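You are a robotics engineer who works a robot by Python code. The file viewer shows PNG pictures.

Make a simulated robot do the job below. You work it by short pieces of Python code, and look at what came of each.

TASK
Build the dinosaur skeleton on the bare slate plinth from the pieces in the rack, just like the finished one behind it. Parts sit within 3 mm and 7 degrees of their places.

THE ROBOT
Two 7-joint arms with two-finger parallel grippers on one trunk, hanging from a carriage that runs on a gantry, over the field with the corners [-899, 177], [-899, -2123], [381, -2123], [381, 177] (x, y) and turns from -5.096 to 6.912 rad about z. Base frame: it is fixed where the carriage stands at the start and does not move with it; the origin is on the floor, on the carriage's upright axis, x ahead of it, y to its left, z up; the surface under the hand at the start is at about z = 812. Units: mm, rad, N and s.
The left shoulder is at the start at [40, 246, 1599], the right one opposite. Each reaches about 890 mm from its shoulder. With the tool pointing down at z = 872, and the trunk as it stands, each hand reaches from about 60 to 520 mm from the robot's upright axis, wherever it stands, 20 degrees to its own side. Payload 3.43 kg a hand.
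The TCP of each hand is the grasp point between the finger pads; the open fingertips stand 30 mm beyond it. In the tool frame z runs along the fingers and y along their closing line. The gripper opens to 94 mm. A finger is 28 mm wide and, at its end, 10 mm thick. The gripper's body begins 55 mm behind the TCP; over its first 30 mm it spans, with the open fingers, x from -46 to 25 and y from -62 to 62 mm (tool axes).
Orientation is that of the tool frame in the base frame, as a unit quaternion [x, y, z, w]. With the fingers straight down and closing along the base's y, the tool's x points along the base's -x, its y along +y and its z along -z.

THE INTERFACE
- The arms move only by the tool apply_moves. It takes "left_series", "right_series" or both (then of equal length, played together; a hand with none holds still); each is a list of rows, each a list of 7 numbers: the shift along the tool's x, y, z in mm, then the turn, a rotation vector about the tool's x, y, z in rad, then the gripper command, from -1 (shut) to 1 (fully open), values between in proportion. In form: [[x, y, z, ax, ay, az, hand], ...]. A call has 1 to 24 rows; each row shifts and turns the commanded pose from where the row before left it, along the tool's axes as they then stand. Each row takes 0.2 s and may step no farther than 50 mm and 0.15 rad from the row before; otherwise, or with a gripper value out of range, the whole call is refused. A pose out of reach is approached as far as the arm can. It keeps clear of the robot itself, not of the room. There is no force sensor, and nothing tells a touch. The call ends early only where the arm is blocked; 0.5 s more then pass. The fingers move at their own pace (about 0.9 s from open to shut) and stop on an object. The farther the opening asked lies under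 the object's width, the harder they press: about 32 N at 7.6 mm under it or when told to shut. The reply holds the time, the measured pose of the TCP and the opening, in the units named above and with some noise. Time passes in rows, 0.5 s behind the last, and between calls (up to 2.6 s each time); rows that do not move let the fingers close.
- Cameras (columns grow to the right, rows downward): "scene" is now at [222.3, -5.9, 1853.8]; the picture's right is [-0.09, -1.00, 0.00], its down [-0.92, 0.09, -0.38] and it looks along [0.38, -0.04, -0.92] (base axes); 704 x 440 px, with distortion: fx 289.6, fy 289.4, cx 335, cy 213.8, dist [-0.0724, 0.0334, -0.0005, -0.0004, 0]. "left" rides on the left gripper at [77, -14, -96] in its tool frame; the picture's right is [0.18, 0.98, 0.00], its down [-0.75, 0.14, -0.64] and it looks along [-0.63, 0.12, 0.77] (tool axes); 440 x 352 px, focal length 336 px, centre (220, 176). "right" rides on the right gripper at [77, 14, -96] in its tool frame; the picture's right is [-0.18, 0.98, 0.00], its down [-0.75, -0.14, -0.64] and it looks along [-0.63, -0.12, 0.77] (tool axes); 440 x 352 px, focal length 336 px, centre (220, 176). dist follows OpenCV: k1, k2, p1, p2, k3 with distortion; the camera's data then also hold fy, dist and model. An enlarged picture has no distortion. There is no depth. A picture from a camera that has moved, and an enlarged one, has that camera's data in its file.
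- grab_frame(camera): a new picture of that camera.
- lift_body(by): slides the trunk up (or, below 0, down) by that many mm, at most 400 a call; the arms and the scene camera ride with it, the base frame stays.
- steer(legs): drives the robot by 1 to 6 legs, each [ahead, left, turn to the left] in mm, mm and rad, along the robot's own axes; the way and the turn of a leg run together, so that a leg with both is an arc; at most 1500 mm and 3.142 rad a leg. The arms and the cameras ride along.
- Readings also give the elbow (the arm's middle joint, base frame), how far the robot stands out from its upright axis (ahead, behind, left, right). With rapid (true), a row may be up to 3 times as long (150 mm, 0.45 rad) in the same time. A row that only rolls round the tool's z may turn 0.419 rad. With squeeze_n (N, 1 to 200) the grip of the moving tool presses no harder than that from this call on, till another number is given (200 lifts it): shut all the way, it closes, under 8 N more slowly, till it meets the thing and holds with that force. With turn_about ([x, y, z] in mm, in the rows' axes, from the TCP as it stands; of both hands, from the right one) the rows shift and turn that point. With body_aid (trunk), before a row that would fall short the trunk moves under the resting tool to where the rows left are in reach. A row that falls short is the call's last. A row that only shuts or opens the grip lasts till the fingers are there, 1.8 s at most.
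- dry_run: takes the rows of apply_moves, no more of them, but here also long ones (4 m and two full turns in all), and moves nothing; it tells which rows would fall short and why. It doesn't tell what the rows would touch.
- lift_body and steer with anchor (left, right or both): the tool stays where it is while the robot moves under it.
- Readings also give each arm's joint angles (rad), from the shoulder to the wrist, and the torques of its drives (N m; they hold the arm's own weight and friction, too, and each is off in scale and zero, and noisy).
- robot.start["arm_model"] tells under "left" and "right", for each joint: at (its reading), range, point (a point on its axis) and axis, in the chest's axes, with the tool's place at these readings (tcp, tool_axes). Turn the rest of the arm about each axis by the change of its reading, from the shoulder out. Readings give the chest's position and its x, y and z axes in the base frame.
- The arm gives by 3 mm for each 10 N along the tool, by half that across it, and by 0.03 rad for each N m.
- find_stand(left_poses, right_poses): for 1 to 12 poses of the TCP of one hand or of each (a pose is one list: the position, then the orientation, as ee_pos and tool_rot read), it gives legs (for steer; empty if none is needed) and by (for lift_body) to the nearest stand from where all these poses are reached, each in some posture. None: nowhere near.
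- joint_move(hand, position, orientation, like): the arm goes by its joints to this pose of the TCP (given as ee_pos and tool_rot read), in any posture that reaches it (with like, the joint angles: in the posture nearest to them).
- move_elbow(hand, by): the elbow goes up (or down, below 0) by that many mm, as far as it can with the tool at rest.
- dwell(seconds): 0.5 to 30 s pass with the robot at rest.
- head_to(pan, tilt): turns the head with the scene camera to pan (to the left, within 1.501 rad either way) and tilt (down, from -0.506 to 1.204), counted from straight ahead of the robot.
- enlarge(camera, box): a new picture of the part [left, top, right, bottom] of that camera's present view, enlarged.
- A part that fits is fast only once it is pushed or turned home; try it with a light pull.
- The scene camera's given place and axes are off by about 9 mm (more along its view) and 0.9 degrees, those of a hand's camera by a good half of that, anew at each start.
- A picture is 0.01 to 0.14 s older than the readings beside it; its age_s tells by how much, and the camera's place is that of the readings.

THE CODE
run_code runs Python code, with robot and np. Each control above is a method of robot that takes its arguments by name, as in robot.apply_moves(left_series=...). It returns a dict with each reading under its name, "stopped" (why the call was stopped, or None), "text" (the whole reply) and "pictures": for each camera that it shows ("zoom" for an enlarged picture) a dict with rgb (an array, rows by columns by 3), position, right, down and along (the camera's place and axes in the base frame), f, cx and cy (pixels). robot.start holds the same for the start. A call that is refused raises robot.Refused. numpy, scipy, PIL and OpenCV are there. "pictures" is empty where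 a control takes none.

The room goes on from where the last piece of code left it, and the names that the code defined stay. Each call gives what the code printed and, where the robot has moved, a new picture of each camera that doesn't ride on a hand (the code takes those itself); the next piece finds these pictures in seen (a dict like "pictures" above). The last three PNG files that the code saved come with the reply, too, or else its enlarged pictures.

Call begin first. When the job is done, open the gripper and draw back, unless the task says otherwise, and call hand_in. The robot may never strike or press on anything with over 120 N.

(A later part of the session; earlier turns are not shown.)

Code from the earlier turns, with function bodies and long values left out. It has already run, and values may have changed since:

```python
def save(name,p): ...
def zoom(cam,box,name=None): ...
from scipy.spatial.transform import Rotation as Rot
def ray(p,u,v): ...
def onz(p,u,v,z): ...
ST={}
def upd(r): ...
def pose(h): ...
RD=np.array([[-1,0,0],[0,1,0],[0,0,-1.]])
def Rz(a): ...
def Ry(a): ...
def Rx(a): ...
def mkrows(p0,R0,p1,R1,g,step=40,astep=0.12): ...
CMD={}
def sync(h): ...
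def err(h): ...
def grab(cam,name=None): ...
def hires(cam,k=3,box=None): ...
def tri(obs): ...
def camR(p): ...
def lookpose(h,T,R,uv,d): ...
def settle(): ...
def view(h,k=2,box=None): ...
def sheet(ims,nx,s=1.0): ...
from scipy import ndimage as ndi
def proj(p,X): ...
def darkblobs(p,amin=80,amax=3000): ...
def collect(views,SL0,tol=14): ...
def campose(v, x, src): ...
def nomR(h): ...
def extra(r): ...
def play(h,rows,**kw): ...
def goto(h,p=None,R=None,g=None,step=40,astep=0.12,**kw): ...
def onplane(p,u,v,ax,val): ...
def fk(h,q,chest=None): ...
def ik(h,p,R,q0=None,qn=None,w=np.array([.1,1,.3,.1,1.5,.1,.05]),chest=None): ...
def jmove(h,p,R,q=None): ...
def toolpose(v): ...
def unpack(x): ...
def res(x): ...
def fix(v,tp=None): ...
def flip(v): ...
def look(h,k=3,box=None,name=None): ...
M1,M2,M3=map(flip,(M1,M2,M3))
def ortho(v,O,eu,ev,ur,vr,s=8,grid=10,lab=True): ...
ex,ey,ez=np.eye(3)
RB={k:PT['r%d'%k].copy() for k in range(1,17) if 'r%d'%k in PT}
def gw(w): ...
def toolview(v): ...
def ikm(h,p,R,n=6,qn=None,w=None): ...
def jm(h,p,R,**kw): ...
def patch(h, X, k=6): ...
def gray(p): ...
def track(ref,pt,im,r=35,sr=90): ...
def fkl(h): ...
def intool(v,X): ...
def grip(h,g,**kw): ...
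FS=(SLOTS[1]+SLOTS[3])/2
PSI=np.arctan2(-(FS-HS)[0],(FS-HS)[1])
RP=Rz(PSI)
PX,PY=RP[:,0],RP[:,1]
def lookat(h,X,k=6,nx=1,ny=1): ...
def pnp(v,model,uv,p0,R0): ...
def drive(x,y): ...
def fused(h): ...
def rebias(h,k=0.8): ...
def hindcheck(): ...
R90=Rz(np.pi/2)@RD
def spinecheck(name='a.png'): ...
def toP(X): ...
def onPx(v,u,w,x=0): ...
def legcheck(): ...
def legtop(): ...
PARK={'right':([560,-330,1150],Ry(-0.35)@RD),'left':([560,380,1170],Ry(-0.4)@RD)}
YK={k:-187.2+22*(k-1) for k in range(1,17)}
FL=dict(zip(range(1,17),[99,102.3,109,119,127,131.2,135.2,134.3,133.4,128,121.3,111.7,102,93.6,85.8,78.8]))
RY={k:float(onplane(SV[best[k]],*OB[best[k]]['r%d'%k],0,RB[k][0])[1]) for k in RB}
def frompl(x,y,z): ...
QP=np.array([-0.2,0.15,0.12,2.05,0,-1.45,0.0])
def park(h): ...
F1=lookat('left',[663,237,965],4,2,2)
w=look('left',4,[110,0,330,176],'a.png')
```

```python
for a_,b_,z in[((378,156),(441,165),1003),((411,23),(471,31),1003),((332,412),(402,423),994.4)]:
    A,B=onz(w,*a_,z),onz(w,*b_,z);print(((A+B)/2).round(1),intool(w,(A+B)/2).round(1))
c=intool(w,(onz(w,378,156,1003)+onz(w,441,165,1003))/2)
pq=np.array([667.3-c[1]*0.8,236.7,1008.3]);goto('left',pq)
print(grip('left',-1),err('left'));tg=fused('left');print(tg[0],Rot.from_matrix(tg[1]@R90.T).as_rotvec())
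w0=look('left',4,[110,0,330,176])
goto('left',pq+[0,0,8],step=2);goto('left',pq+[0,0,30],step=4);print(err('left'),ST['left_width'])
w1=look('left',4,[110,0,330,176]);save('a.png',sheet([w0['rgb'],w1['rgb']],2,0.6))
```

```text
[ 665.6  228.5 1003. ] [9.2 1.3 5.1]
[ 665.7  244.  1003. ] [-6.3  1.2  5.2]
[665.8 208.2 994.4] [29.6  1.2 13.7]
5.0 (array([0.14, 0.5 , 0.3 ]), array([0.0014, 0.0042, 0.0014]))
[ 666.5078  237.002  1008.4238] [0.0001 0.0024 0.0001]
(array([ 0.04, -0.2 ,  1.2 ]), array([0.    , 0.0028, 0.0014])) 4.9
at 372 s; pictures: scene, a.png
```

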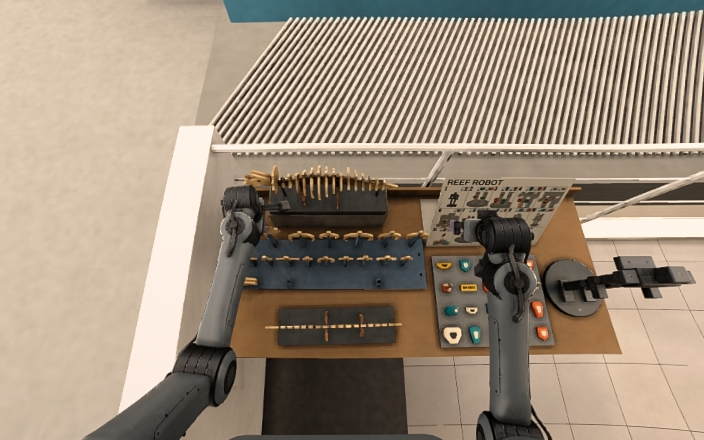

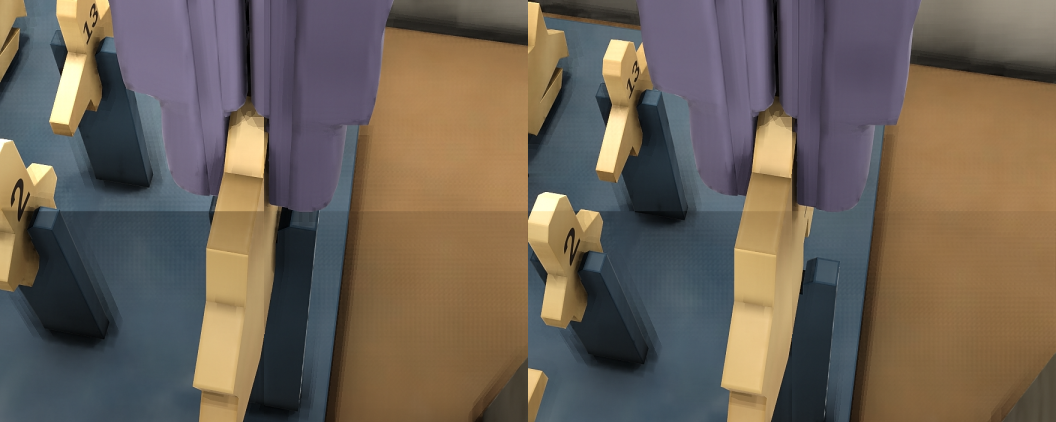

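```python
goto('left',pq+[0,0,75],step=15);goto('left',[520,200,1085],step=30)
Rf=RP@RD;pf=frompl(0.9,YK[1],FL[1]+67.7);print(pf)
r=jm('left',[490,pf[1]+20,1095],Rf)
goto('left',pf+[0,0,100],step=25);goto('left',pf+[0,0,29],step=12);print(err('left'),ST['left_joint angles'])
w=look('left',4,[110,0,330,176],'a.png');print(toP(w['tool'][0]))
```

```text
[ 388.2189 -140.0766  988.2657]
ik [ 0.13 -0.18 -0.97  1.47  0.03 -1.69  0.97] 0.0 elbow [ 285.  179. 1275.]
Traceback (most recent call last):
  File "code89", line 4, in <module>
    r=jm('left',[490,pf[1]+20,1095],Rf)
  File "code38", line 13, in jm
    return jmove(h,p,R,q)
  File "code18", line 13, in jmove
    r=upd(robot.joint_move(hand=h,position=list(map(float,p)),orientation=list(map(float,Rot.from_matrix(R).as_quat())),like=list(map(float,q))))
          ~~~~~~~~~~~~~~~~^^^^^^^^^^^^^^^^^^^^^^^^^^^^^^^^^^^^^^^^^^^^^^^^^^^^^^^^^^^^^^^^^^^^^^^^^^^^^^^^^^^^^^^^^^^^^^^^^^^^^^^^^^^^^^^^^^^^^^
Refused: it found no way there; nothing moved
at 374 s; pictures: scene
```

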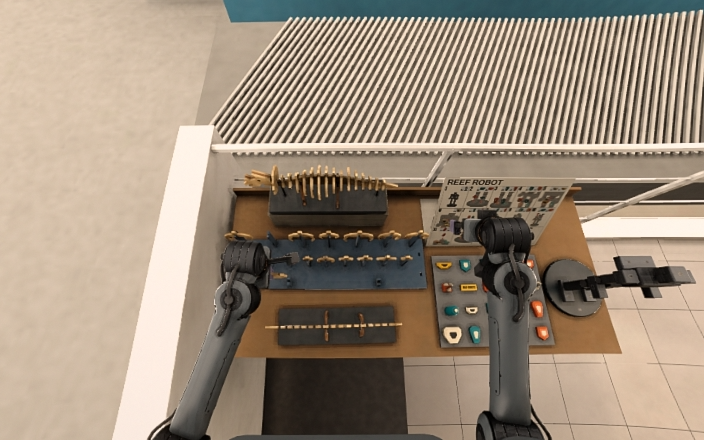

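```python
def drive(x,y,quiet=False):
    c=np.array(ST['chest position'][:2]);a=ST['chest axes'][0];hd=np.arctan2(a[1],a[0]);d=Rz(-hd)[:2,:2]@(np.array([x,y])-c)
    r=upd(robot.steer(legs=[[float(d[0]),float(d[1]),float(-hd) if abs(hd)>0.012 else 0.0]]));ex_=extra(r)
    if r['stopped'] or ex_: print('!! drive',r['stopped'],ex_);raise RuntimeError('drive')
    settle();sync('left');sync('right')
    if not quiet: print('chest',ST['chest position'],ST['chest axes'][0],'L',ST['left_ee_pos'],'R',ST['right_ee_pos'])
    return r
def stand(y,x=150,tol=50):
    yy=float(np.clip(y-190,-330,150));c=ST['chest position']
    if abs(c[1]-yy)>tol or abs(c[0]-x)>25: drive(x,yy,True)
stand(pf[1]);print(ST['chest position'],ST['left_ee_pos'],ST['right_ee_pos'])
r=jm('left',[480,pf[1],1090],Rf)
goto('left',pf+[0,0,90],step=25);goto('left',pf+[0,0,29],step=12);print(err('left'),ST['left_joint angles'])
w=look('left',4,[110,0,330,176],'a.png');print(toP(w['tool'][0]))
```

```text
[149.3, -328.2, 1598.2] [484.7, -146.2, 1084.9] [581.8, -683.2, 1167.1]
ik [-0.27  0.1  -0.26  1.98  0.2  -1.7   0.1 ] 0.0 elbow [ 129.  -56. 1264.]
(array([-0.9 ,  0.18,  0.7 ]), array([ 0.    , -0.002 ,  0.0049])) [-0.276, 0.091, -0.244, 1.988, 0.152, -1.7, 0.131]
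(array([-0.72, -0.42, -0.37]), array([ 0.    , -0.002 ,  0.0049])) [-0.518, 0.133, -0.276, 1.957, 0.161, -1.421, 0.169]
[   0.8886 -187.1166  195.6074]
at 383 s; pictures: scene, a.png
```

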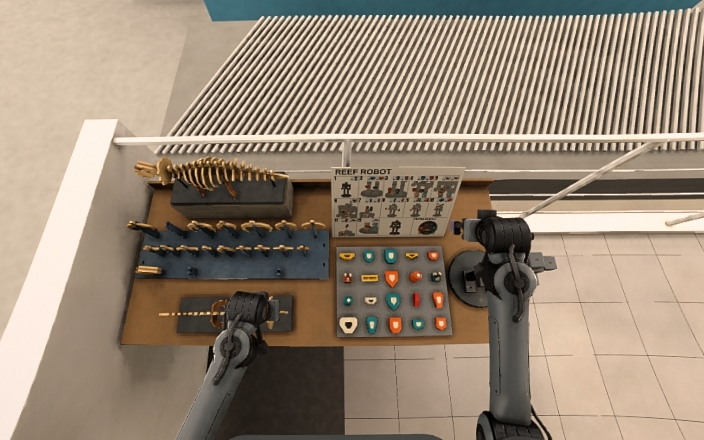

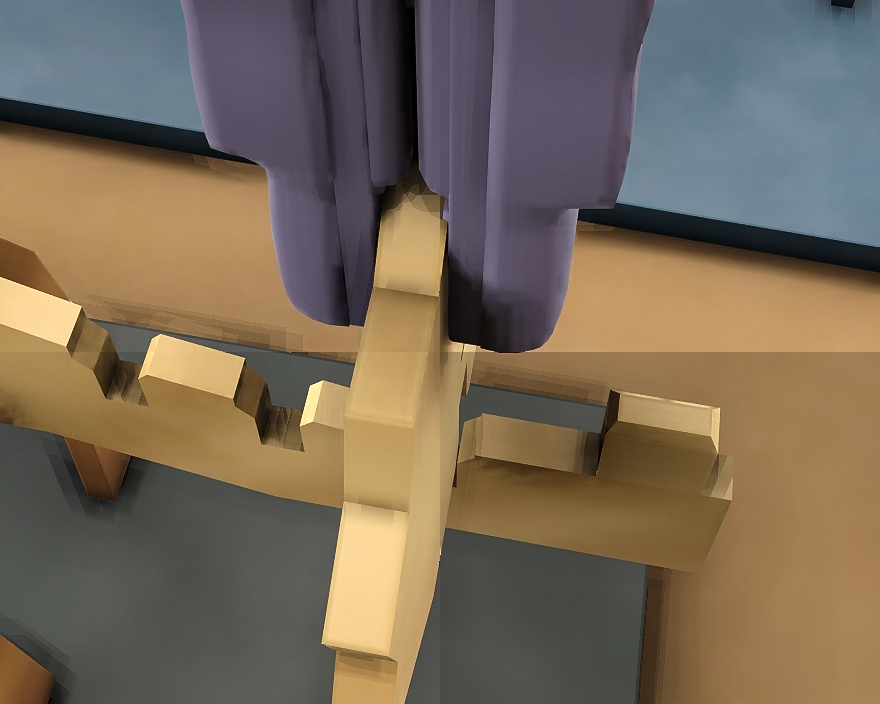

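```python
QP=np.array([-0.15,0.1,-0.2,2.15,0,-1.3,0.0]);print(fk('right',QP)[0],np.round(fk('right',QP)[2][3:6]))
p,R,_=fk('right',QP);goto('right',p,R);print(ST['right_joint angles'])
a=ortho(w,FS-3*PX,PY,ez,(-135,-235),(135,78),10,5)
save('a.png',a)
zoom('scene',[430,200,590,320],'b.png')
```

```text
[ 622.574  -505.8737 1228.2003] [[ 169. -602. 1260.]
 [ 434. -539. 1344.]
 [ 503. -522. 1375.]]
[-0.143, 0.103, -0.18, 2.145, -0.084, -1.302, 0.072]
at 385 s; pictures: scene, a.png, b.png
```

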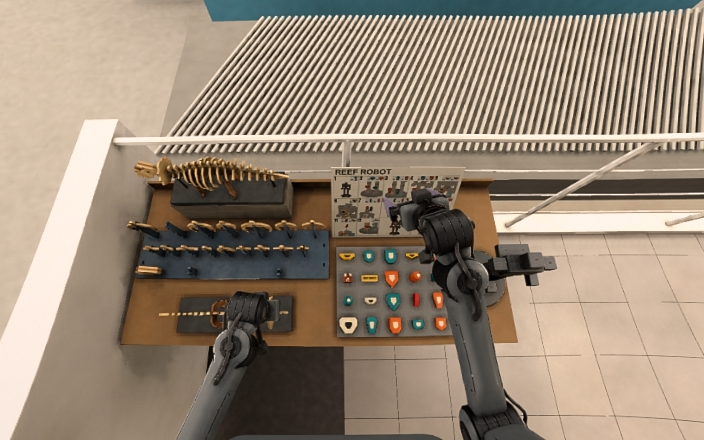

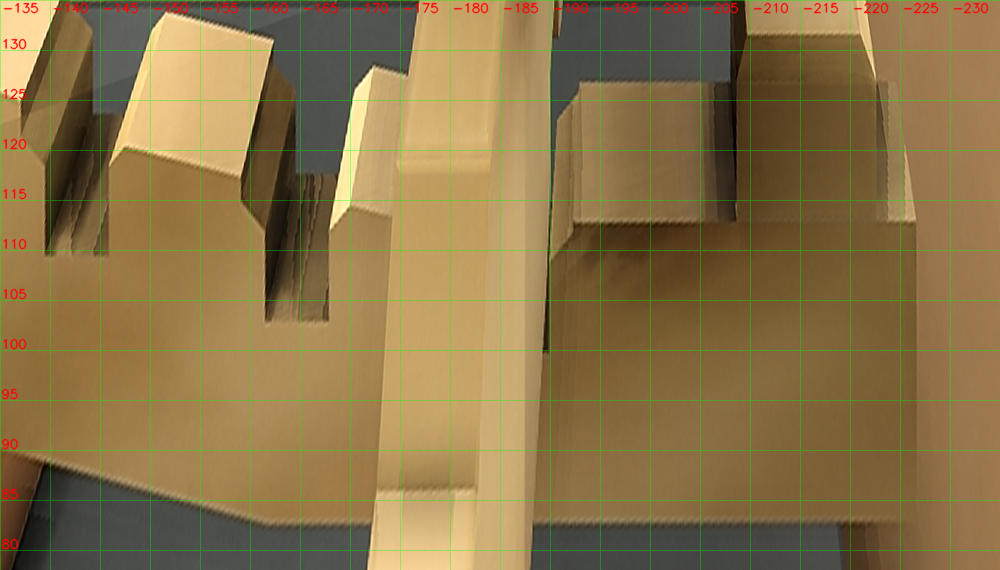

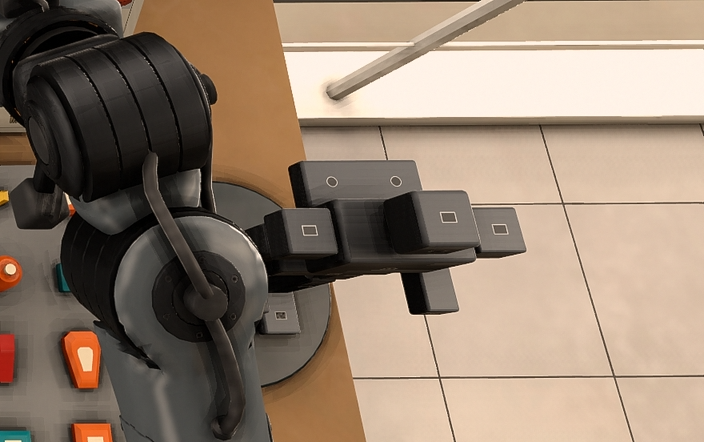

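```python
def descend(h,pf,levels,lim=3.0,step=2):
    log=[]
    for dz in levels:
        goto(h,pf+[0,0,dz],step=step);e=err(h);log.append((dz,*RP.T.dot(e[0]).round(1)))
        if e[0][2]>lim and dz>0: print('CAUGHT',np.array(log).tolist());return False
    print(np.array(log).tolist());return True
pf=frompl(1.1,YK[1]+0.4,FL[1]+67.7)
ok=descend('left',pf,(24,20,16,12,9,6,3,0,-2.5))
w=look('left',4,[110,0,330,176],'a.png');print(toP(w['tool'][0]))
```

```text
[[24.0, 0.1, 1.0, -0.7], [20.0, 0.7, 1.3, 0.7], [16.0, 0.6, 1.7, -0.5], [12.0, 0.5, -0.8, -0.6], [9.0, 0.2, 0.2, -0.2], [6.0, -0.4, 0.9, 0.2], [3.0, 0.1, 0.7, -0.1], [0.0, 0.6, -0.3, 1.0], [-2.5, 0.7, -0.6, 2.2]]
[   2.1286 -186.7123  165.9874]
at 392 s; pictures: scene, a.png
```

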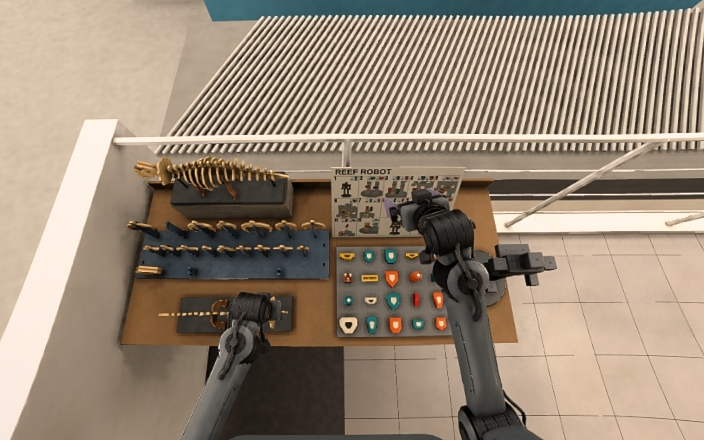

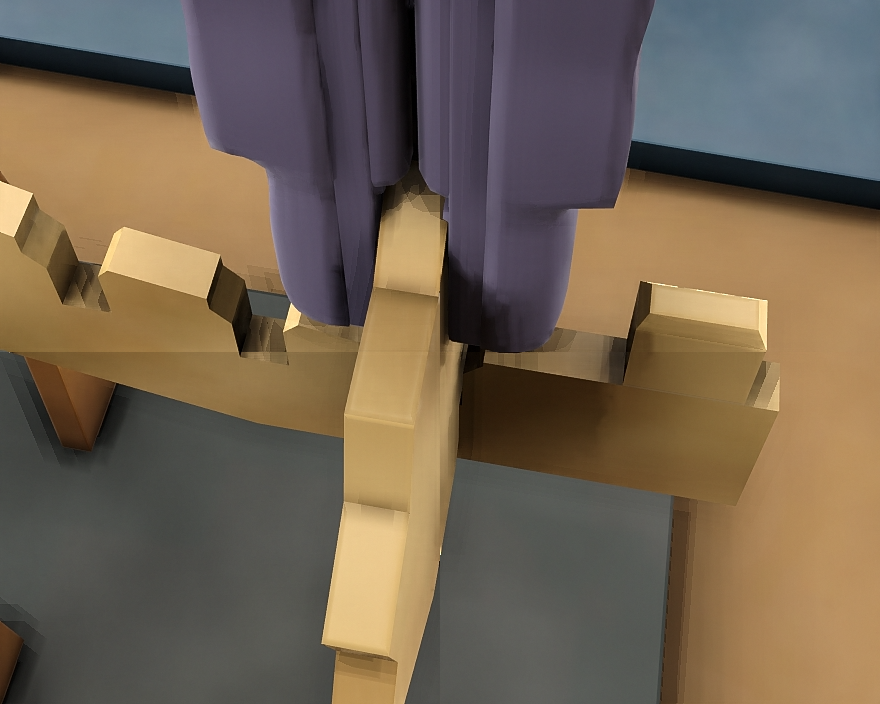

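```python
goto('left',pf,step=2);grip('left',gw(20));goto('left',pf+[0,0,95],step=15)
XROW=lambda k:(595.8 if RB[k][0]<620 else 665.8)-0.003*(RY[k]-44)*0+0
RF={k:(890.7 if RB[k][0]<620 else 940.7) for k in RB}
GZ=46.5
def glyph(v,O,eu,ev,half=(6.3,8.5),s=12):
    im=ortho(v,O,eu,ev,(half[0]+1.5,-half[0]-1.5),(half[1],-half[1]),s,0)
    g=im.astype(float);r_=g[...,0];ref=np.percentile(r_[:,int(3*s):-int(3*s)],75)
    m=(r_<0.42*ref)&(g[...,0]>=g[...,2]-6)
    lab,n=ndi.label(m);keep=np.zeros_like(m)
    for i,sl in enumerate(ndi.find_objects(lab)):
        hh=sl[0].stop-sl[0].start
        if hh>5.5*s and hh<14*s and sl[1].start>2 and sl[1].stop<m.shape[1]-2 and sl[0].stop<m.shape[0] and sl[0].start>0: keep|=lab==i+1
    if not keep.any(): return None
    yy,xx=np.nonzero(keep)
    return np.array([half[0]+1.5-(xx.min()+xx.max()+1)/2/s,half[1]-(yy.min()+yy.max()+1)/2/s,(yy.max()-yy.min()+1)/s])
def retract():
    p=CMD['left'][0];goto('left',[500,p[1],max(p[2],1085)],step=30)
def topick(k):
    retract();stand(RY[k])
    x,y,z=XROW(k),RY[k],RF[k]+GZ
    q,e=ikm('left',[540,y,1085],RD,n=2);assert e<1;jmove('left',[540,y,1085],RD,q)
    goto('left',[x,y,max(z+45,1040)],RD,g=gw(28));goto('left',[x,y,z+22],step=15)
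    v=lookat('left',[x-3,y,RF[k]+15],4,1,1);g=glyph(v,[x-3,y,RF[k]+20.5],ey,ez);print('hover glyph',g,err('left'))
    return v,g
v,g=topick(2)
save('a.png',np.hstack([v['rgb'],ortho(v,[XROW(2)-3,RY[2],RF[2]],ey,ez,(22,-22),(44,0),8,5)]))
```

```text
(array([0.4, 1. , 0.6]), array([0.   , 0.   , 0.004])) [-0.105, 0.038, -0.202, 1.813, 0.127, -1.703, 0.08]
hover glyph [-1.6167 -0.6667 11.6667] (array([-0.1, -0.9, -0.2]), array([0.   , 0.   , 0.004]))
at 404 s; pictures: scene, a.png
```

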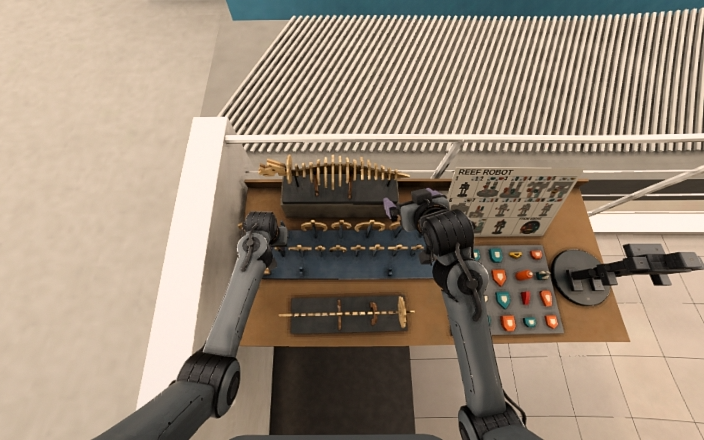

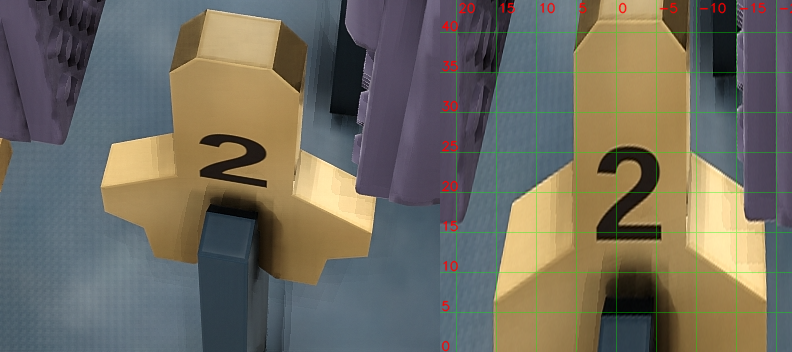

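```python
BOXT=None
def inhand(k,ox=0.0):
    # glyph in the tool frame, on the nominal face plane; returns (y, z-deviation upward), view
    v=look('left',4,[165,40,275,128]);t=toolview(v)
    g=glyph(t,[ox+3,0,GZ-20.5],ey,-ez,half=(6.0,8.5));return g,t
HOLD={}
def pick(k,g):
    x,y,z=XROW(k),RY[k]+g[0],RF[k]+GZ
    goto('left',[x,y,z],RD,step=8)
    g0,t=inhand(k)
    if g0 is not None and abs(g0[0])>0.9:
        y+=g0[0]*0.8;goto('left',[x,y,z]);g0,t=inhand(k)
    wd=grip('left',-1);g1,t1=inhand(k);tp=t1['tool'][0]
    goto('left',[x,y,z+8],step=2);e1=err('left')[0];goto('left',[x,y,z+28],step=4)
    g2,t2=inhand(k)
    print('rib',k,'open',g0,'shut',g1,'lifted',g2,'w',wd,ST['left_width'],'tcp-nom',(tp-[x,y,z]).round(2),'e',e1)
    HOLD[k]=dict(g=g2,d=tp-[x,y,z],t=t2,g1=g1)
    return t1,t2
t1,t2=pick(2,g)
save('a.png',np.hstack([t1['rgb'],t2['rgb'],ortho(t2,[3,0,GZ],ey,-ez,(22,-22),(44,0),8,5)]))
```

```text
rib 2 open None shut None lifted None w 12.8 12.7 tcp-nom [ 0.32 -0.06 -0.75] e [0.4  0.92 0.2 ]
at 410 s; pictures: scene, a.png
```

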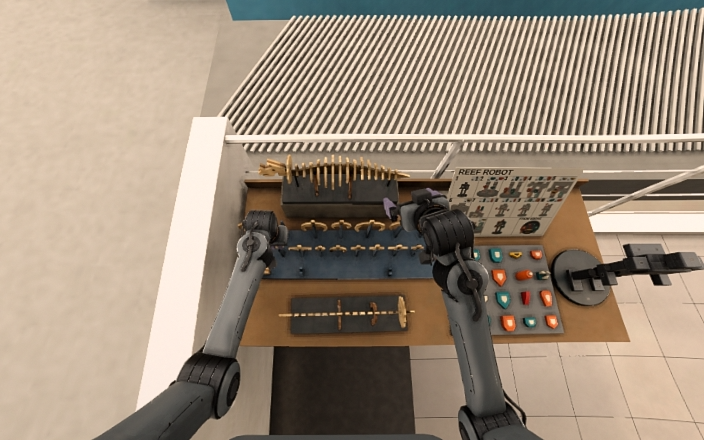

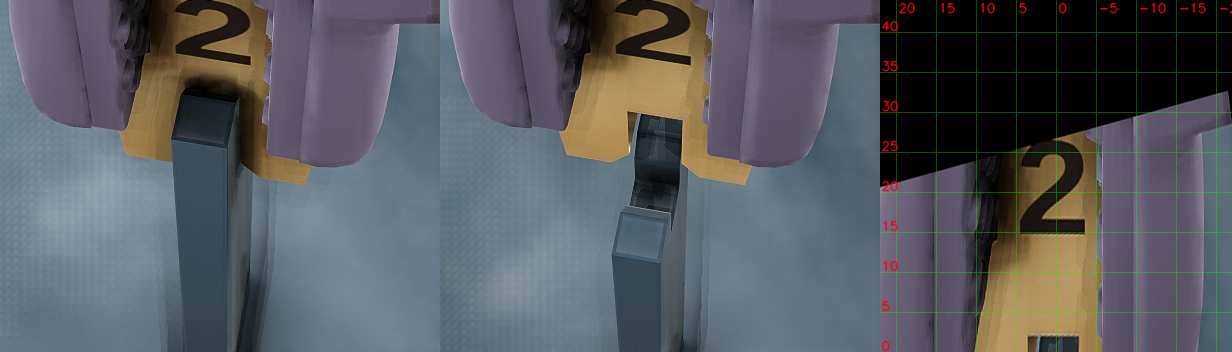

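```python
def inhand(k,ox=0.0):
    v=look('left',4,[165,55,275,143]);t=toolview(v)
    g=glyph(t,[ox+3,0,GZ-20.5],ey,-ez,half=(6.0,8.5));return g,t
g2,t2=inhand(2);print(g2);HOLD[2].update(g=g2,t=t2)
a=ortho(t2,[3,0,GZ],ey,-ez,(20,-20),(35,-15),10,5)
O=[796,0,952.2]
b=np.vstack([ortho(M2,O,ey,ez,(150,-30),(176,126),6,5),ortho(M3,O,ey,ez,(20,-160),(168,103),6,5)])
save('a.png',sheet([b],1));save('b.png',a)
```

```text
[ 0.4583  0.125  11.5833]
at 411 s; pictures: scene, a.png, b.png
```

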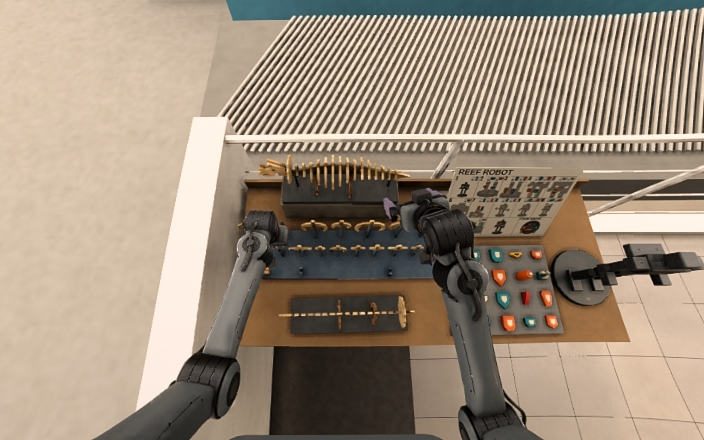

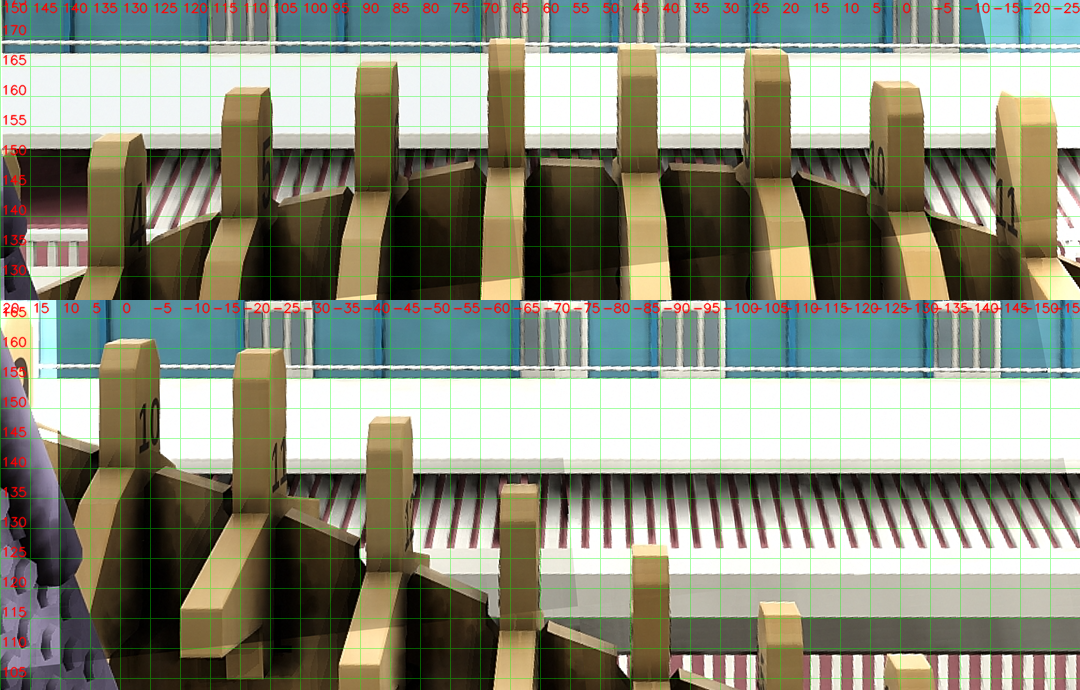

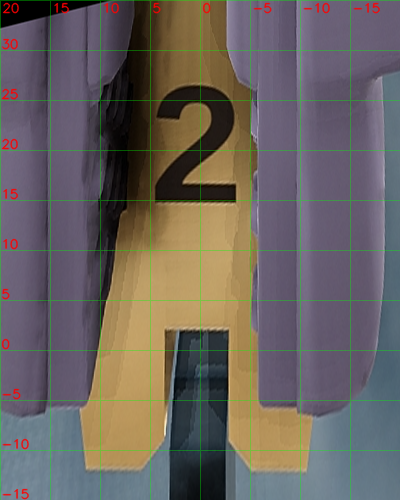

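```python
RQ=Rz(-np.pi/2+PSI)@RD
SH=np.array([0.0,0.4]) # running estimate of the spine's shift in plinth axes
FL[17]=72.0
def target(k):
    H=HOLD[k];d=H['d'];ox=d[0]
    if H['g'] is not None: ox=0.5*d[0]+0.5*(-d[2]-H['g'][1])/1.6
    H['ox']=ox
    return frompl(SH[0],YK[k]+SH[1]-ox,FL[k]-2.1+GZ+d[2])
def toothview(k,v,s=10):
    O=frompl(0,YK[k],FL[k]+12.3);ev=PY+ez*(FL[k+1]-FL[k])/22
    return ortho(v,O,PX,ev,(15,-15),(-5,30),s,5)
def toplace(k):
    p=CMD['left'][0];goto('left',[p[0],p[1],max(1085,p[2])],step=15) if p[0]>620 else goto('left',[p[0],p[1],1050],step=20)
    retract();pf=target(k);stand(pf[1])
    p1=[500,pf[1],1105];q,e=ikm('left',p1,RQ,n=2);assert e<1;jmove('left',p1,RQ,q)
    goto('left',[pf[0],pf[1],1110],step=30);goto('left',pf+[0,0,50],step=20);goto('left',pf+[0,0,31],step=8)
    v=look('left',4,[165,0,275,176]);print('ox',round(HOLD[k]['ox'],2),'tool-target',RP.T@(v['tool'][0]-pf),'rot',Rot.from_matrix(v['tool'][1]@RQ.T).as_rotvec(),'glyph',glyph(toolview(v),[3,0,GZ-20.5],ey,-ez,half=(6.0,8.5)),ST['left_width'])
    return pf,v
pf,v=toplace(2)
save('a.png',sheet([v['rgb'],toothview(2,v,14)],2))
```

```text
(array([ 1.3 ,  0.46, -1.3 ]), array([ 0.0014, -0.0014,  0.0043])) [-0.209, 0.087, -0.251, 1.972, 0.169, -1.751, -1.45]
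ox 0.36 tool-target [-0.4495 -0.0087 28.9332] rot [ 0.0018 -0.0021  0.0043] glyph [ 0.4167  0.125  11.5833] 12.7
at 424 s; pictures: scene, a.png
```

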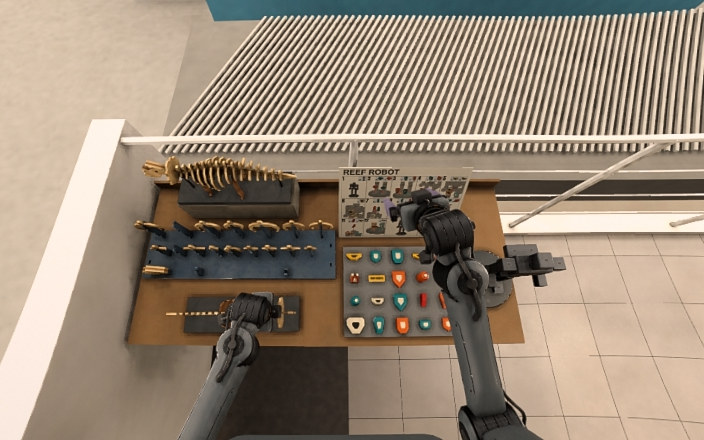

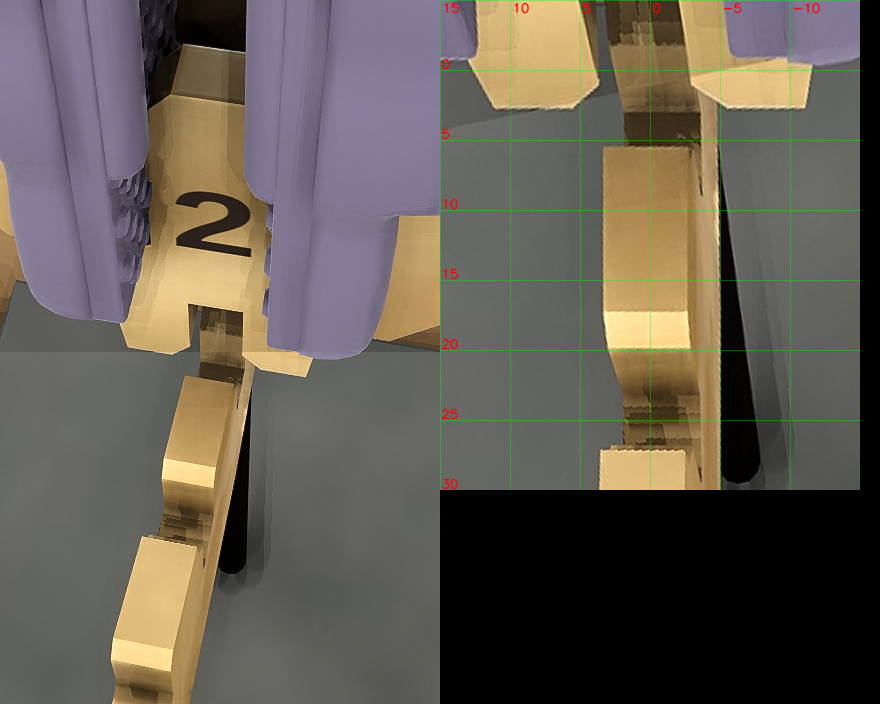

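```python
def insert(k,pf):
    ok=descend('left',pf,(26,21,16,12,9,6,3,0,-2.5))
    if not ok: return False,None
    v=look('left',4,[165,0,275,176]);dz=(v['tool'][0]-pf)[2];print('seated dz',round(dz,2),'glyph',glyph(toolview(v),[3,0,GZ-20.5],ey,-ez,half=(6.0,8.5)))
    if dz>1.8: print('NOT DOWN');return False,v
    goto('left',pf,step=2);grip('left',gw(26));goto('left',pf+[0,0,12],step=4);goto('left',pf+[0,0,35],step=10)
    v=lookat('left',frompl(0,YK[k]+3,FL[k]+8),3,1,1)
    g=glyph(v,frompl(0,YK[k]+SH[1]+3,FL[k]-2.1+20.5),PX,ez);print('placed glyph',g)
    goto('left',[pf[0],pf[1],1085],step=25)
    return True,v
def placedview(k,v,s=6): return ortho(v,frompl(0,YK[k]+SH[1]+3,FL[k]-2.1),PX,ez,(30,-30),(45,-20),s,5)
ok,v=insert(2,pf)
save('a.png',sheet([v['rgb'],placedview(2,v)],2))
```

```text
[[26.0, -1.1, -0.2, -0.5], [21.0, -0.7, -1.1, 0.5], [16.0, -0.5, 0.4, 0.4], [12.0, 0.2, -0.4, -0.5], [9.0, -0.1, -0.0, -0.8], [6.0, 0.5, -0.9, -0.3], [3.0, 1.0, -0.4, 0.6], [0.0, 0.8, -0.2, 1.5], [-2.5, 0.8, -0.2, 3.9]]
seated dz 1.42 glyph None
placed glyph None
at 436 s; pictures: scene, a.png
```

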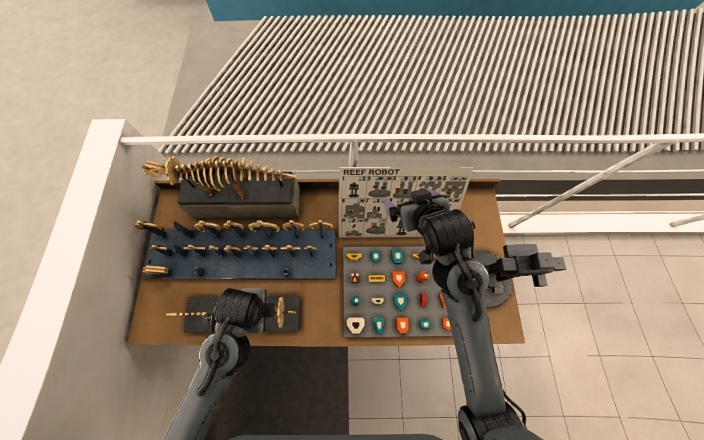

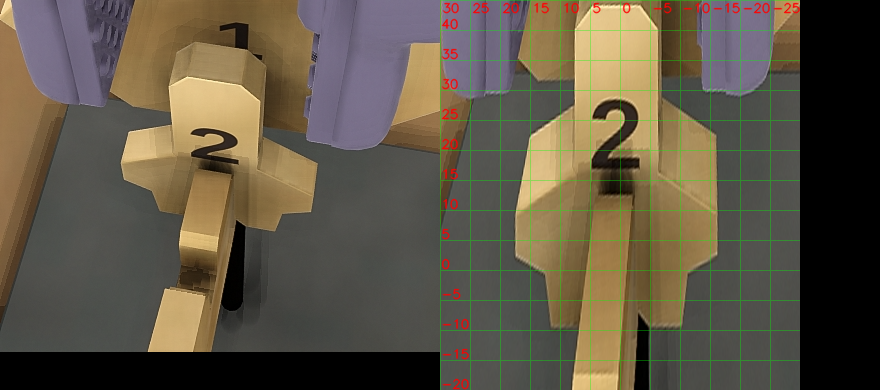

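```python
def sideview(yp,z=110,d=280,k=4):
    T=frompl(0,yp,z);R=Rz(-0.1+PSI)@Ry(-0.7)@RD;p_=lookpose('left',T,R,(220,130),d)
    return p_,R
drive(-120,-300,True)
p_,R=sideview(-175);print(p_)
jm('left',p_+[0,0,90],R);goto('left',p_,R)
V1=look('left',4,[110,0,330,264])
a=ortho(V1,FS-3*PX,PY,ez,(-125,-235),(170,75),7,5)
b=ortho(M1,[797,120.5,952.2],ey,ez,(14.7,124.7),(170,75),7,5)
save('a.png',np.hstack([a,b]))
```

```text
[ 242.3688 -130.1093  994.6803]
ik [-0.44  0.3  -0.46  2.01  0.37 -0.81  0.12] 0.0 elbow [-197.   34. 1290.]
(array([-0.77,  0.81,  0.22]), array([-0.0005, -0.003 ,  0.0042])) [-0.456, 0.281, -0.443, 2.014, 0.368, -0.805, 0.101]
at 443 s; pictures: scene, a.png
```

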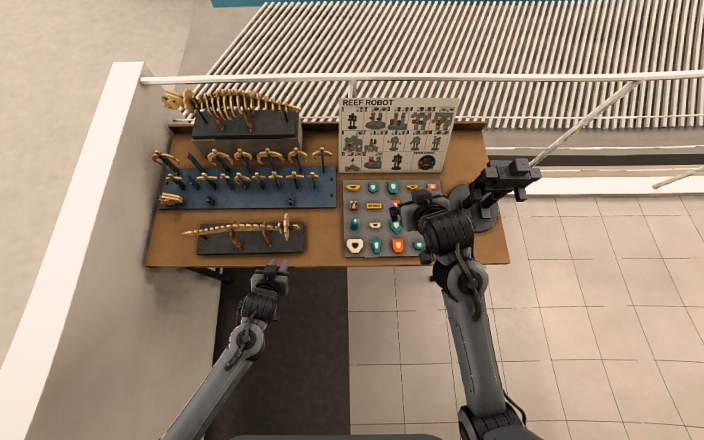

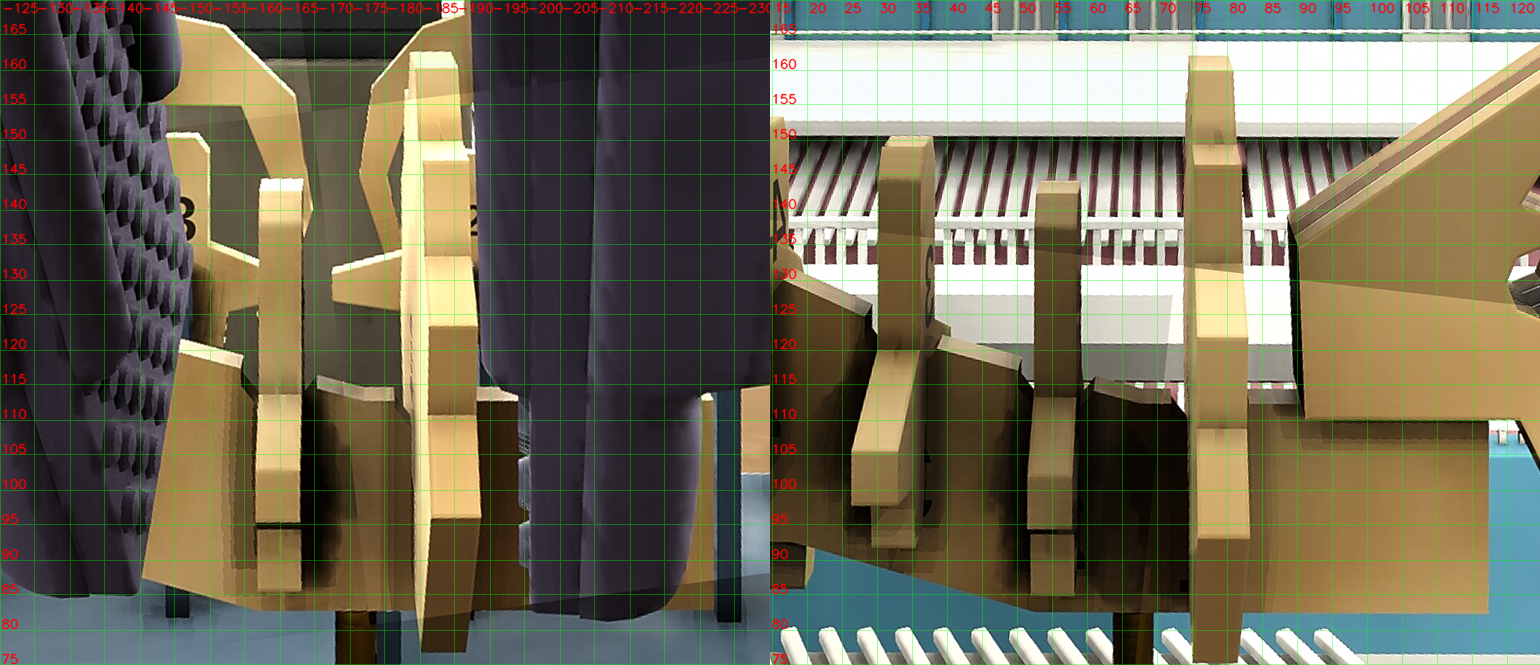

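```python
def glyph(v,O,eu,ev,half=(6.3,8.5),s=12):
    im=ortho(v,O,eu,ev,(half[0]+2.5,-half[0]-2.5),(half[1]+1,-half[1]-1),s,0)
    g=im.astype(float);r_=g[...,0];ref=np.percentile(r_[:,int(4*s):-int(4*s)],75)
    for th in(0.42,0.33,0.26):
        m=(r_<th*ref)&(g[...,0]>=g[...,2]-3)
        lab,n=ndi.label(m);keep=np.zeros_like(m)
        for i,sl in enumerate(ndi.find_objects(lab)):
            hh=sl[0].stop-sl[0].start
            if hh>6.5*s and hh<12.8*s and sl[1].start>2 and sl[1].stop<m.shape[1]-2 and sl[0].stop<m.shape[0] and sl[0].start>0 and (lab[sl]==i+1).sum()>5*s*s: keep|=lab==i+1
        if keep.any():
            yy,xx=np.nonzero(keep)
            return np.array([half[0]+2.5-(xx.min()+xx.max()+1)/2/s,half[1]+1-(yy.min()+yy.max()+1)/2/s,(yy.max()-yy.min()+1)/s,(xx.max()-xx.min()+1)/s]).round(2)
    return None
def target(k):
    H=HOLD[k];d=H['d'];ox=d[0]
    if H['g'] is not None: ox=0.5*d[0]+0.5*(-d[2]-H['g'][1])/1.6
    H['ox']=ox
    return frompl(SH[0],YK[k]+SH[1]-ox,FL[k]-0.7+GZ+d[2])
def placedview(k,v,s=5): return ortho(v,frompl(0,YK[k]+SH[1]+3,FL[k]-0.7),PX,ez,(30,-30),(45,-20),s,5)
def toothmeas(k,v,s=10):
    O=frompl(0,YK[k],FL[k]+12.3);ev=PY+ez*(FL[k+1]-FL[k])/22
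    im=ortho(v,O,PX,ev,(7,-7),(2,20),s,0).astype(float);g=im[...,1]-0.6*im[...,2]
    a=ndi.gaussian_filter1d(g[6*s:12*s].mean(0),1.5,order=1);i=int(np.argmax(a[s:7*s]))+s
    lat=7-(i+.5)/s-3-0.35
    b=ndi.gaussian_filter1d(im[:,5*s:8*s,1].mean(1),1.5,order=1);j=int(np.argmax(abs(b[int(1.8*s):6*s])))+int(1.8*s)
    return np.array([lat,2+(j+.5)/s-5.3])
def insert(k,pf):
    ok=descend('left',pf,(25,20,15,11,8,4,0,-2.5))
    if not ok: return False,None
    v=look('left',4,[165,55,275,143]);dz=(v['tool'][0]-pf)[2];print('seated dz',round(dz,2),'glyph',glyph(toolview(v),[3,0,GZ-20.5],ey,-ez))
    if dz>1.8: print('NOT DOWN');return False,v
    goto('left',pf+[0,0,0.5],step=2);grip('left',gw(26));goto('left',pf+[0,0,12],step=4);goto('left',pf+[0,0,35],step=10)
    v=lookat('left',frompl(0,YK[k]+3,FL[k]+8),3,1,1)
    print('placed glyph',glyph(v,frompl(0,YK[k]+SH[1]+3,FL[k]-0.7+20.5),PX,ez))
    goto('left',[pf[0],pf[1],1085],step=25)
    return True,v
LOG={}
def dorib(k):
    ims=[];LOG[k]=ims
    v,g=topick(k)
    if g is None or abs(g[0])>3 or abs(g[1])>3.5 or (k>9 and g[3]<8): ims.append(v['rgb']);print('CHECK pick');return False
    t1,t2=pick(k,g);ims.append(ortho(t2,[3,0,GZ],ey,-ez,(25,-25),(45,-20),5,5));H=HOLD[k]
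    if not 11.5<ST['left_width']<14.5 or H['g'] is None or abs(H['g'][1])>3.2: print('CHECK hold');return False
    pf,v=toplace(k);H['pf']=pf;ims.append(toothview(k,v,9));tm=toothmeas(k,v);print('tooth',tm.round(2))
    if not 11.5<ST['left_width']<14.5 or abs(tm[0]-SH[0])>1.5 or abs(tm[1]-SH[1])>1.6: print('CHECK place');return False
    pf=pf+0.5*(tm[0]-SH[0])*PX+0.3*(tm[1]-SH[1])*PY;H['pf']=pf
    ok,v=insert(k,pf)
    if v is not None: ims.append(placedview(k,v))
    return ok
def show(ks): save('a.png',sheet([np.hstack([np.pad(i,((0,max(0,352-i.shape[0])),(0,0),(0,0)))[:352] for i in LOG[k]]) for k in ks if LOG.get(k)],1))
goto('left',CMD['left'][0]+[0,0,100]);jm('left',[250,-110,1090],RD);grip('left',gw(28))
drive(150,-270,True)
print(dorib(3));show([3])
```

```text
ik [-0.15  0.07 -0.23  1.88  0.19 -1.72  0.05] 0.0 elbow [-103.  -37. 1259.]
(array([0. , 0.7, 1.2]), array([ 0.   , -0.002,  0.   ])) [-0.154, 0.073, -0.248, 1.88, 0.229, -1.714, 0.031]
(array([-0.6 , -0.71, -0.7 ]), array([0., 0., 0.])) [-0.12, 0.059, -0.234, 1.831, 0.222, -1.702, 0.021]
hover glyph [ 0.47 -1.92 11.83  8.17] (array([-1.1 ,  0.49,  0.5 ]), array([ 0.   , -0.002,  0.   ]))
rib 3 open [ 0.12 -0.29 11.75  8.08] shut [ 0.42 -0.29 11.75  8.17] lifted [ 0.42 -0.25 11.67  8.17] w 12.9 12.8 tcp-nom [-0.06  1.37 -0.18] e [-0.6   0.02 -1.1 ]
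(array([ 0.9 ,  0.81, -0.2 ]), array([ 0.    , -0.0028,  0.0015])) [-0.218, 0.089, -0.276, 1.983, 0.133, -1.749, -1.391]
ox 0.1 tool-target [ 0.2844 -0.0031 30.0854] rot [ 0.0011 -0.0016  0.004 ] glyph [ 0.38 -0.25 11.83  8.08] 12.8
tooth [0.6  0.55]
[[25.0, 1.5, -0.1, 0.3], [20.0, 0.3, -1.1, -0.6], [15.0, 0.8, 0.1, -0.5], [11.0, 0.8, 0.6, 0.4], [8.0, 0.4, 1.5, -0.4], [4.0, -0.8, 1.4, -0.3], [0.0, 1.3, -0.2, 0.6], [-2.5, -0.1, -1.0, 1.2]]
seated dz -1.58 glyph None
placed glyph None
True
at 483 s; pictures: scene, a.png
```

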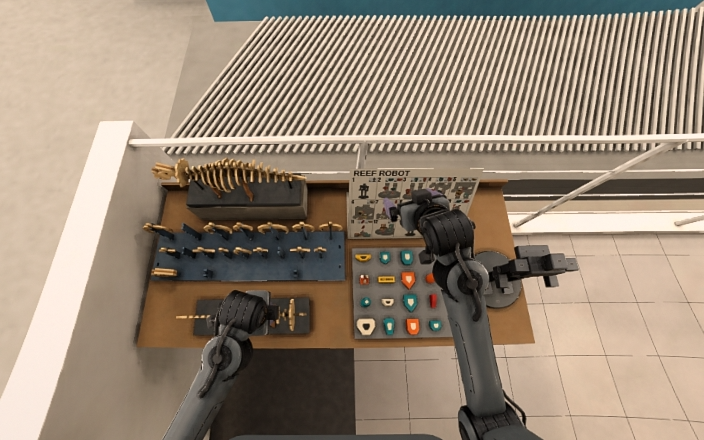

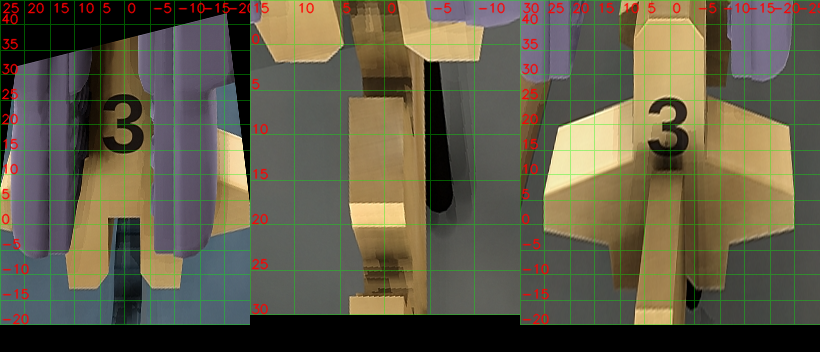

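```python
print(dorib(4));show([4])
```

```text
(array([-0.3,  1.2,  0. ]), array([0.002, 0.   , 0.004])) [-0.105, 0.058, -0.22, 1.819, 0.243, -1.707, -0.009]
hover glyph [-0.2   0.38 11.58  9.  ] (array([0.2, 0.8, 0.8]), array([ 0.   , -0.002,  0.004]))
rib 4 open [-0.08 -0.21 11.58  9.  ] shut [ 0.21 -0.04 11.42  9.08] lifted None w 13.1 13.0 tcp-nom [-0.58  1.84  0.34] e [-1.1   0.67 -0.9 ]
CHECK hold
False
at 499 s; pictures: scene, a.png
```

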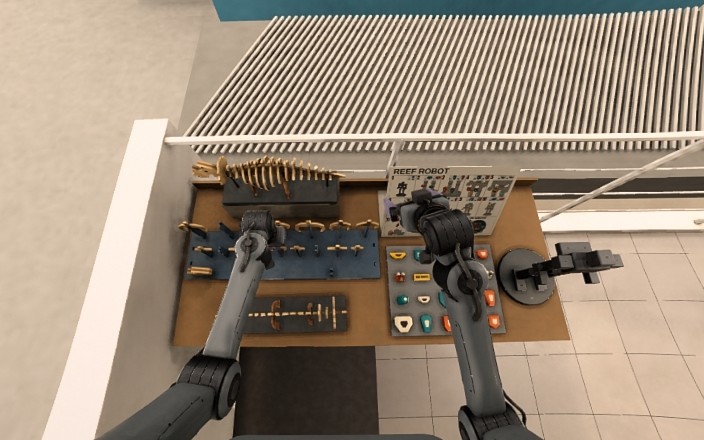

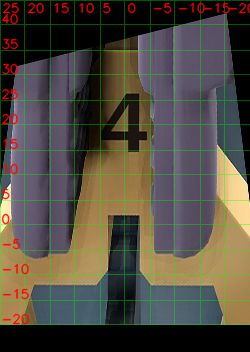

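```python
def slottop(t,s=12):
    im=ortho(t,[3,0,GZ],ey,-ez,(2.0,-1.5),(9,-5),s,0).astype(float);g=(im[...,0]-im[...,2]).mean(1)
    d=ndi.gaussian_filter1d(g,1.5,order=1);j=int(np.argmin(d));return 9-(j+.5)/s,float(-d[j])
for k in(2,3,4): print(slottop(HOLD[k]['t']),HOLD[k]['g'])
def dorib(k,resume=False):
    if not resume:
        ims=[];LOG[k]=ims
        v,g=topick(k)
        if g is None or abs(g[0])>3 or abs(g[1])>3.5 or (k>9 and g[3]<8): ims.append(v['rgb']);print('CHECK pick');return False
        t1,t2=pick(k,g);ims.append(ortho(t2,[3,0,GZ],ey,-ez,(25,-25),(45,-20),5,5))
    ims=LOG[k];H=HOLD[k];st,c=slottop(H['t']);H['g']=np.array([0,st-2.0]);print('slot top',round(st,2),round(c,1))
    if not 11.5<ST['left_width']<14.5 or c<5 or abs(H['g'][1])>3.2: print('CHECK hold');return False
    pf,v=toplace(k);H['pf']=pf;ims.append(toothview(k,v,9));tm=toothmeas(k,v);print('tooth',tm.round(2))
    if not 11.5<ST['left_width']<14.5 or abs(tm[0]-SH[0])>1.5 or abs(tm[1]-SH[1])>1.6: print('CHECK place');return False
    pf=pf+0.5*(tm[0]-SH[0])*PX+0.3*(tm[1]-SH[1])*PY;H['pf']=pf
    ok,v=insert(k,pf)
    if v is not None: ims.append(placedview(k,v))
    return ok
print(dorib(4,True));show([4])
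```

```text
(1.958333333333333, 10.569945829749745) [ 0.4583  0.125  11.5833]
(1.458333333333333, 10.289068934334688) [ 0.42 -0.25 11.67  8.17]
(1.958333333333333, 9.2763893229486) None
slot top 1.96 9.3
(array([ 0.  ,  0.13, -0.2 ]), array([0.    , 0.    , 0.0015])) [-0.22, 0.079, -0.222, 1.981, 0.157, -1.752, -1.463]
ox -0.38 tool-target [-0.3711  0.5128 30.4931] rot [0.0001 0.0005 0.0016] glyph [ 0.12 -0.04 11.58  9.08] 13.0
tooth [-0.2   0.25]
[[25.0, 0.6, -0.3, 0.1], [20.0, -0.1, -0.2, -2.3], [15.0, -0.8, 1.1, -0.3], [11.0, -0.5, 0.5, -0.9], [8.0, 0.7, -0.1, 0.3], [4.0, -0.9, 0.1, -0.8], [0.0, 0.7, 0.3, 0.4], [-2.5, 1.0, 0.3, 2.7]]
seated dz -0.25 glyph None
placed glyph None
True
at 523 s; pictures: scene, a.png
```

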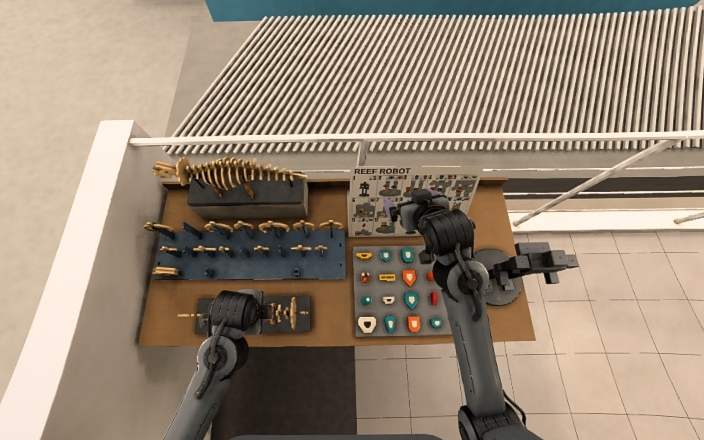

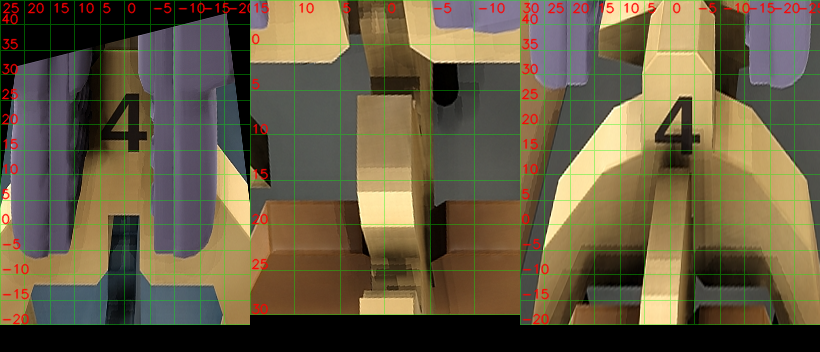

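```python
print(dorib(5));show([5])
```

```text
(array([-1.3 , -1.38, -0.3 ]), array([0.004, 0.   , 0.   ])) [-0.091, 0.047, -0.271, 1.803, 0.14, -1.707, 0.141]
hover glyph [ 1.05  0.21 11.58  8.17] (array([-1.5 ,  1.52,  0.  ]), array([0.004, 0.   , 0.004]))
rib 5 open [ 0.    0.83 11.5   8.17] shut [ 0.17  1.12 11.58  8.17] lifted None w 12.7 12.7 tcp-nom [-0.79  0.55  0.45] e [-0.4   0.87  0.8 ]
slot top 3.12 9.9
(array([ 0.3 , -0.67,  0.8 ]), array([-0.0028, -0.    ,  0.0043])) [-0.216, 0.084, -0.23, 1.979, 0.182, -1.751, -1.478]
ox -0.89 tool-target [-0.9132  0.7916 30.4991] rot [-0.0029  0.0001  0.0031] glyph [ 0.08  1.08 11.5   8.17] 12.7
tooth [ 0.1  -0.35]
[[25.0, -1.1, 0.7, -0.0], [20.0, -0.2, 0.2, -0.4], [15.0, 0.7, -0.1, -0.9], [11.0, -0.5, 0.1, -0.7], [8.0, 0.3, 0.0, 1.1], [4.0, 0.4, -1.0, 0.4], [0.0, -0.4, -1.1, -0.5], [-2.5, -0.1, -1.1, 1.5]]
seated dz -1.43 glyph [ 0.09  0.96 11.75  8.08]
placed glyph None
True
at 562 s; pictures: scene, a.png
```

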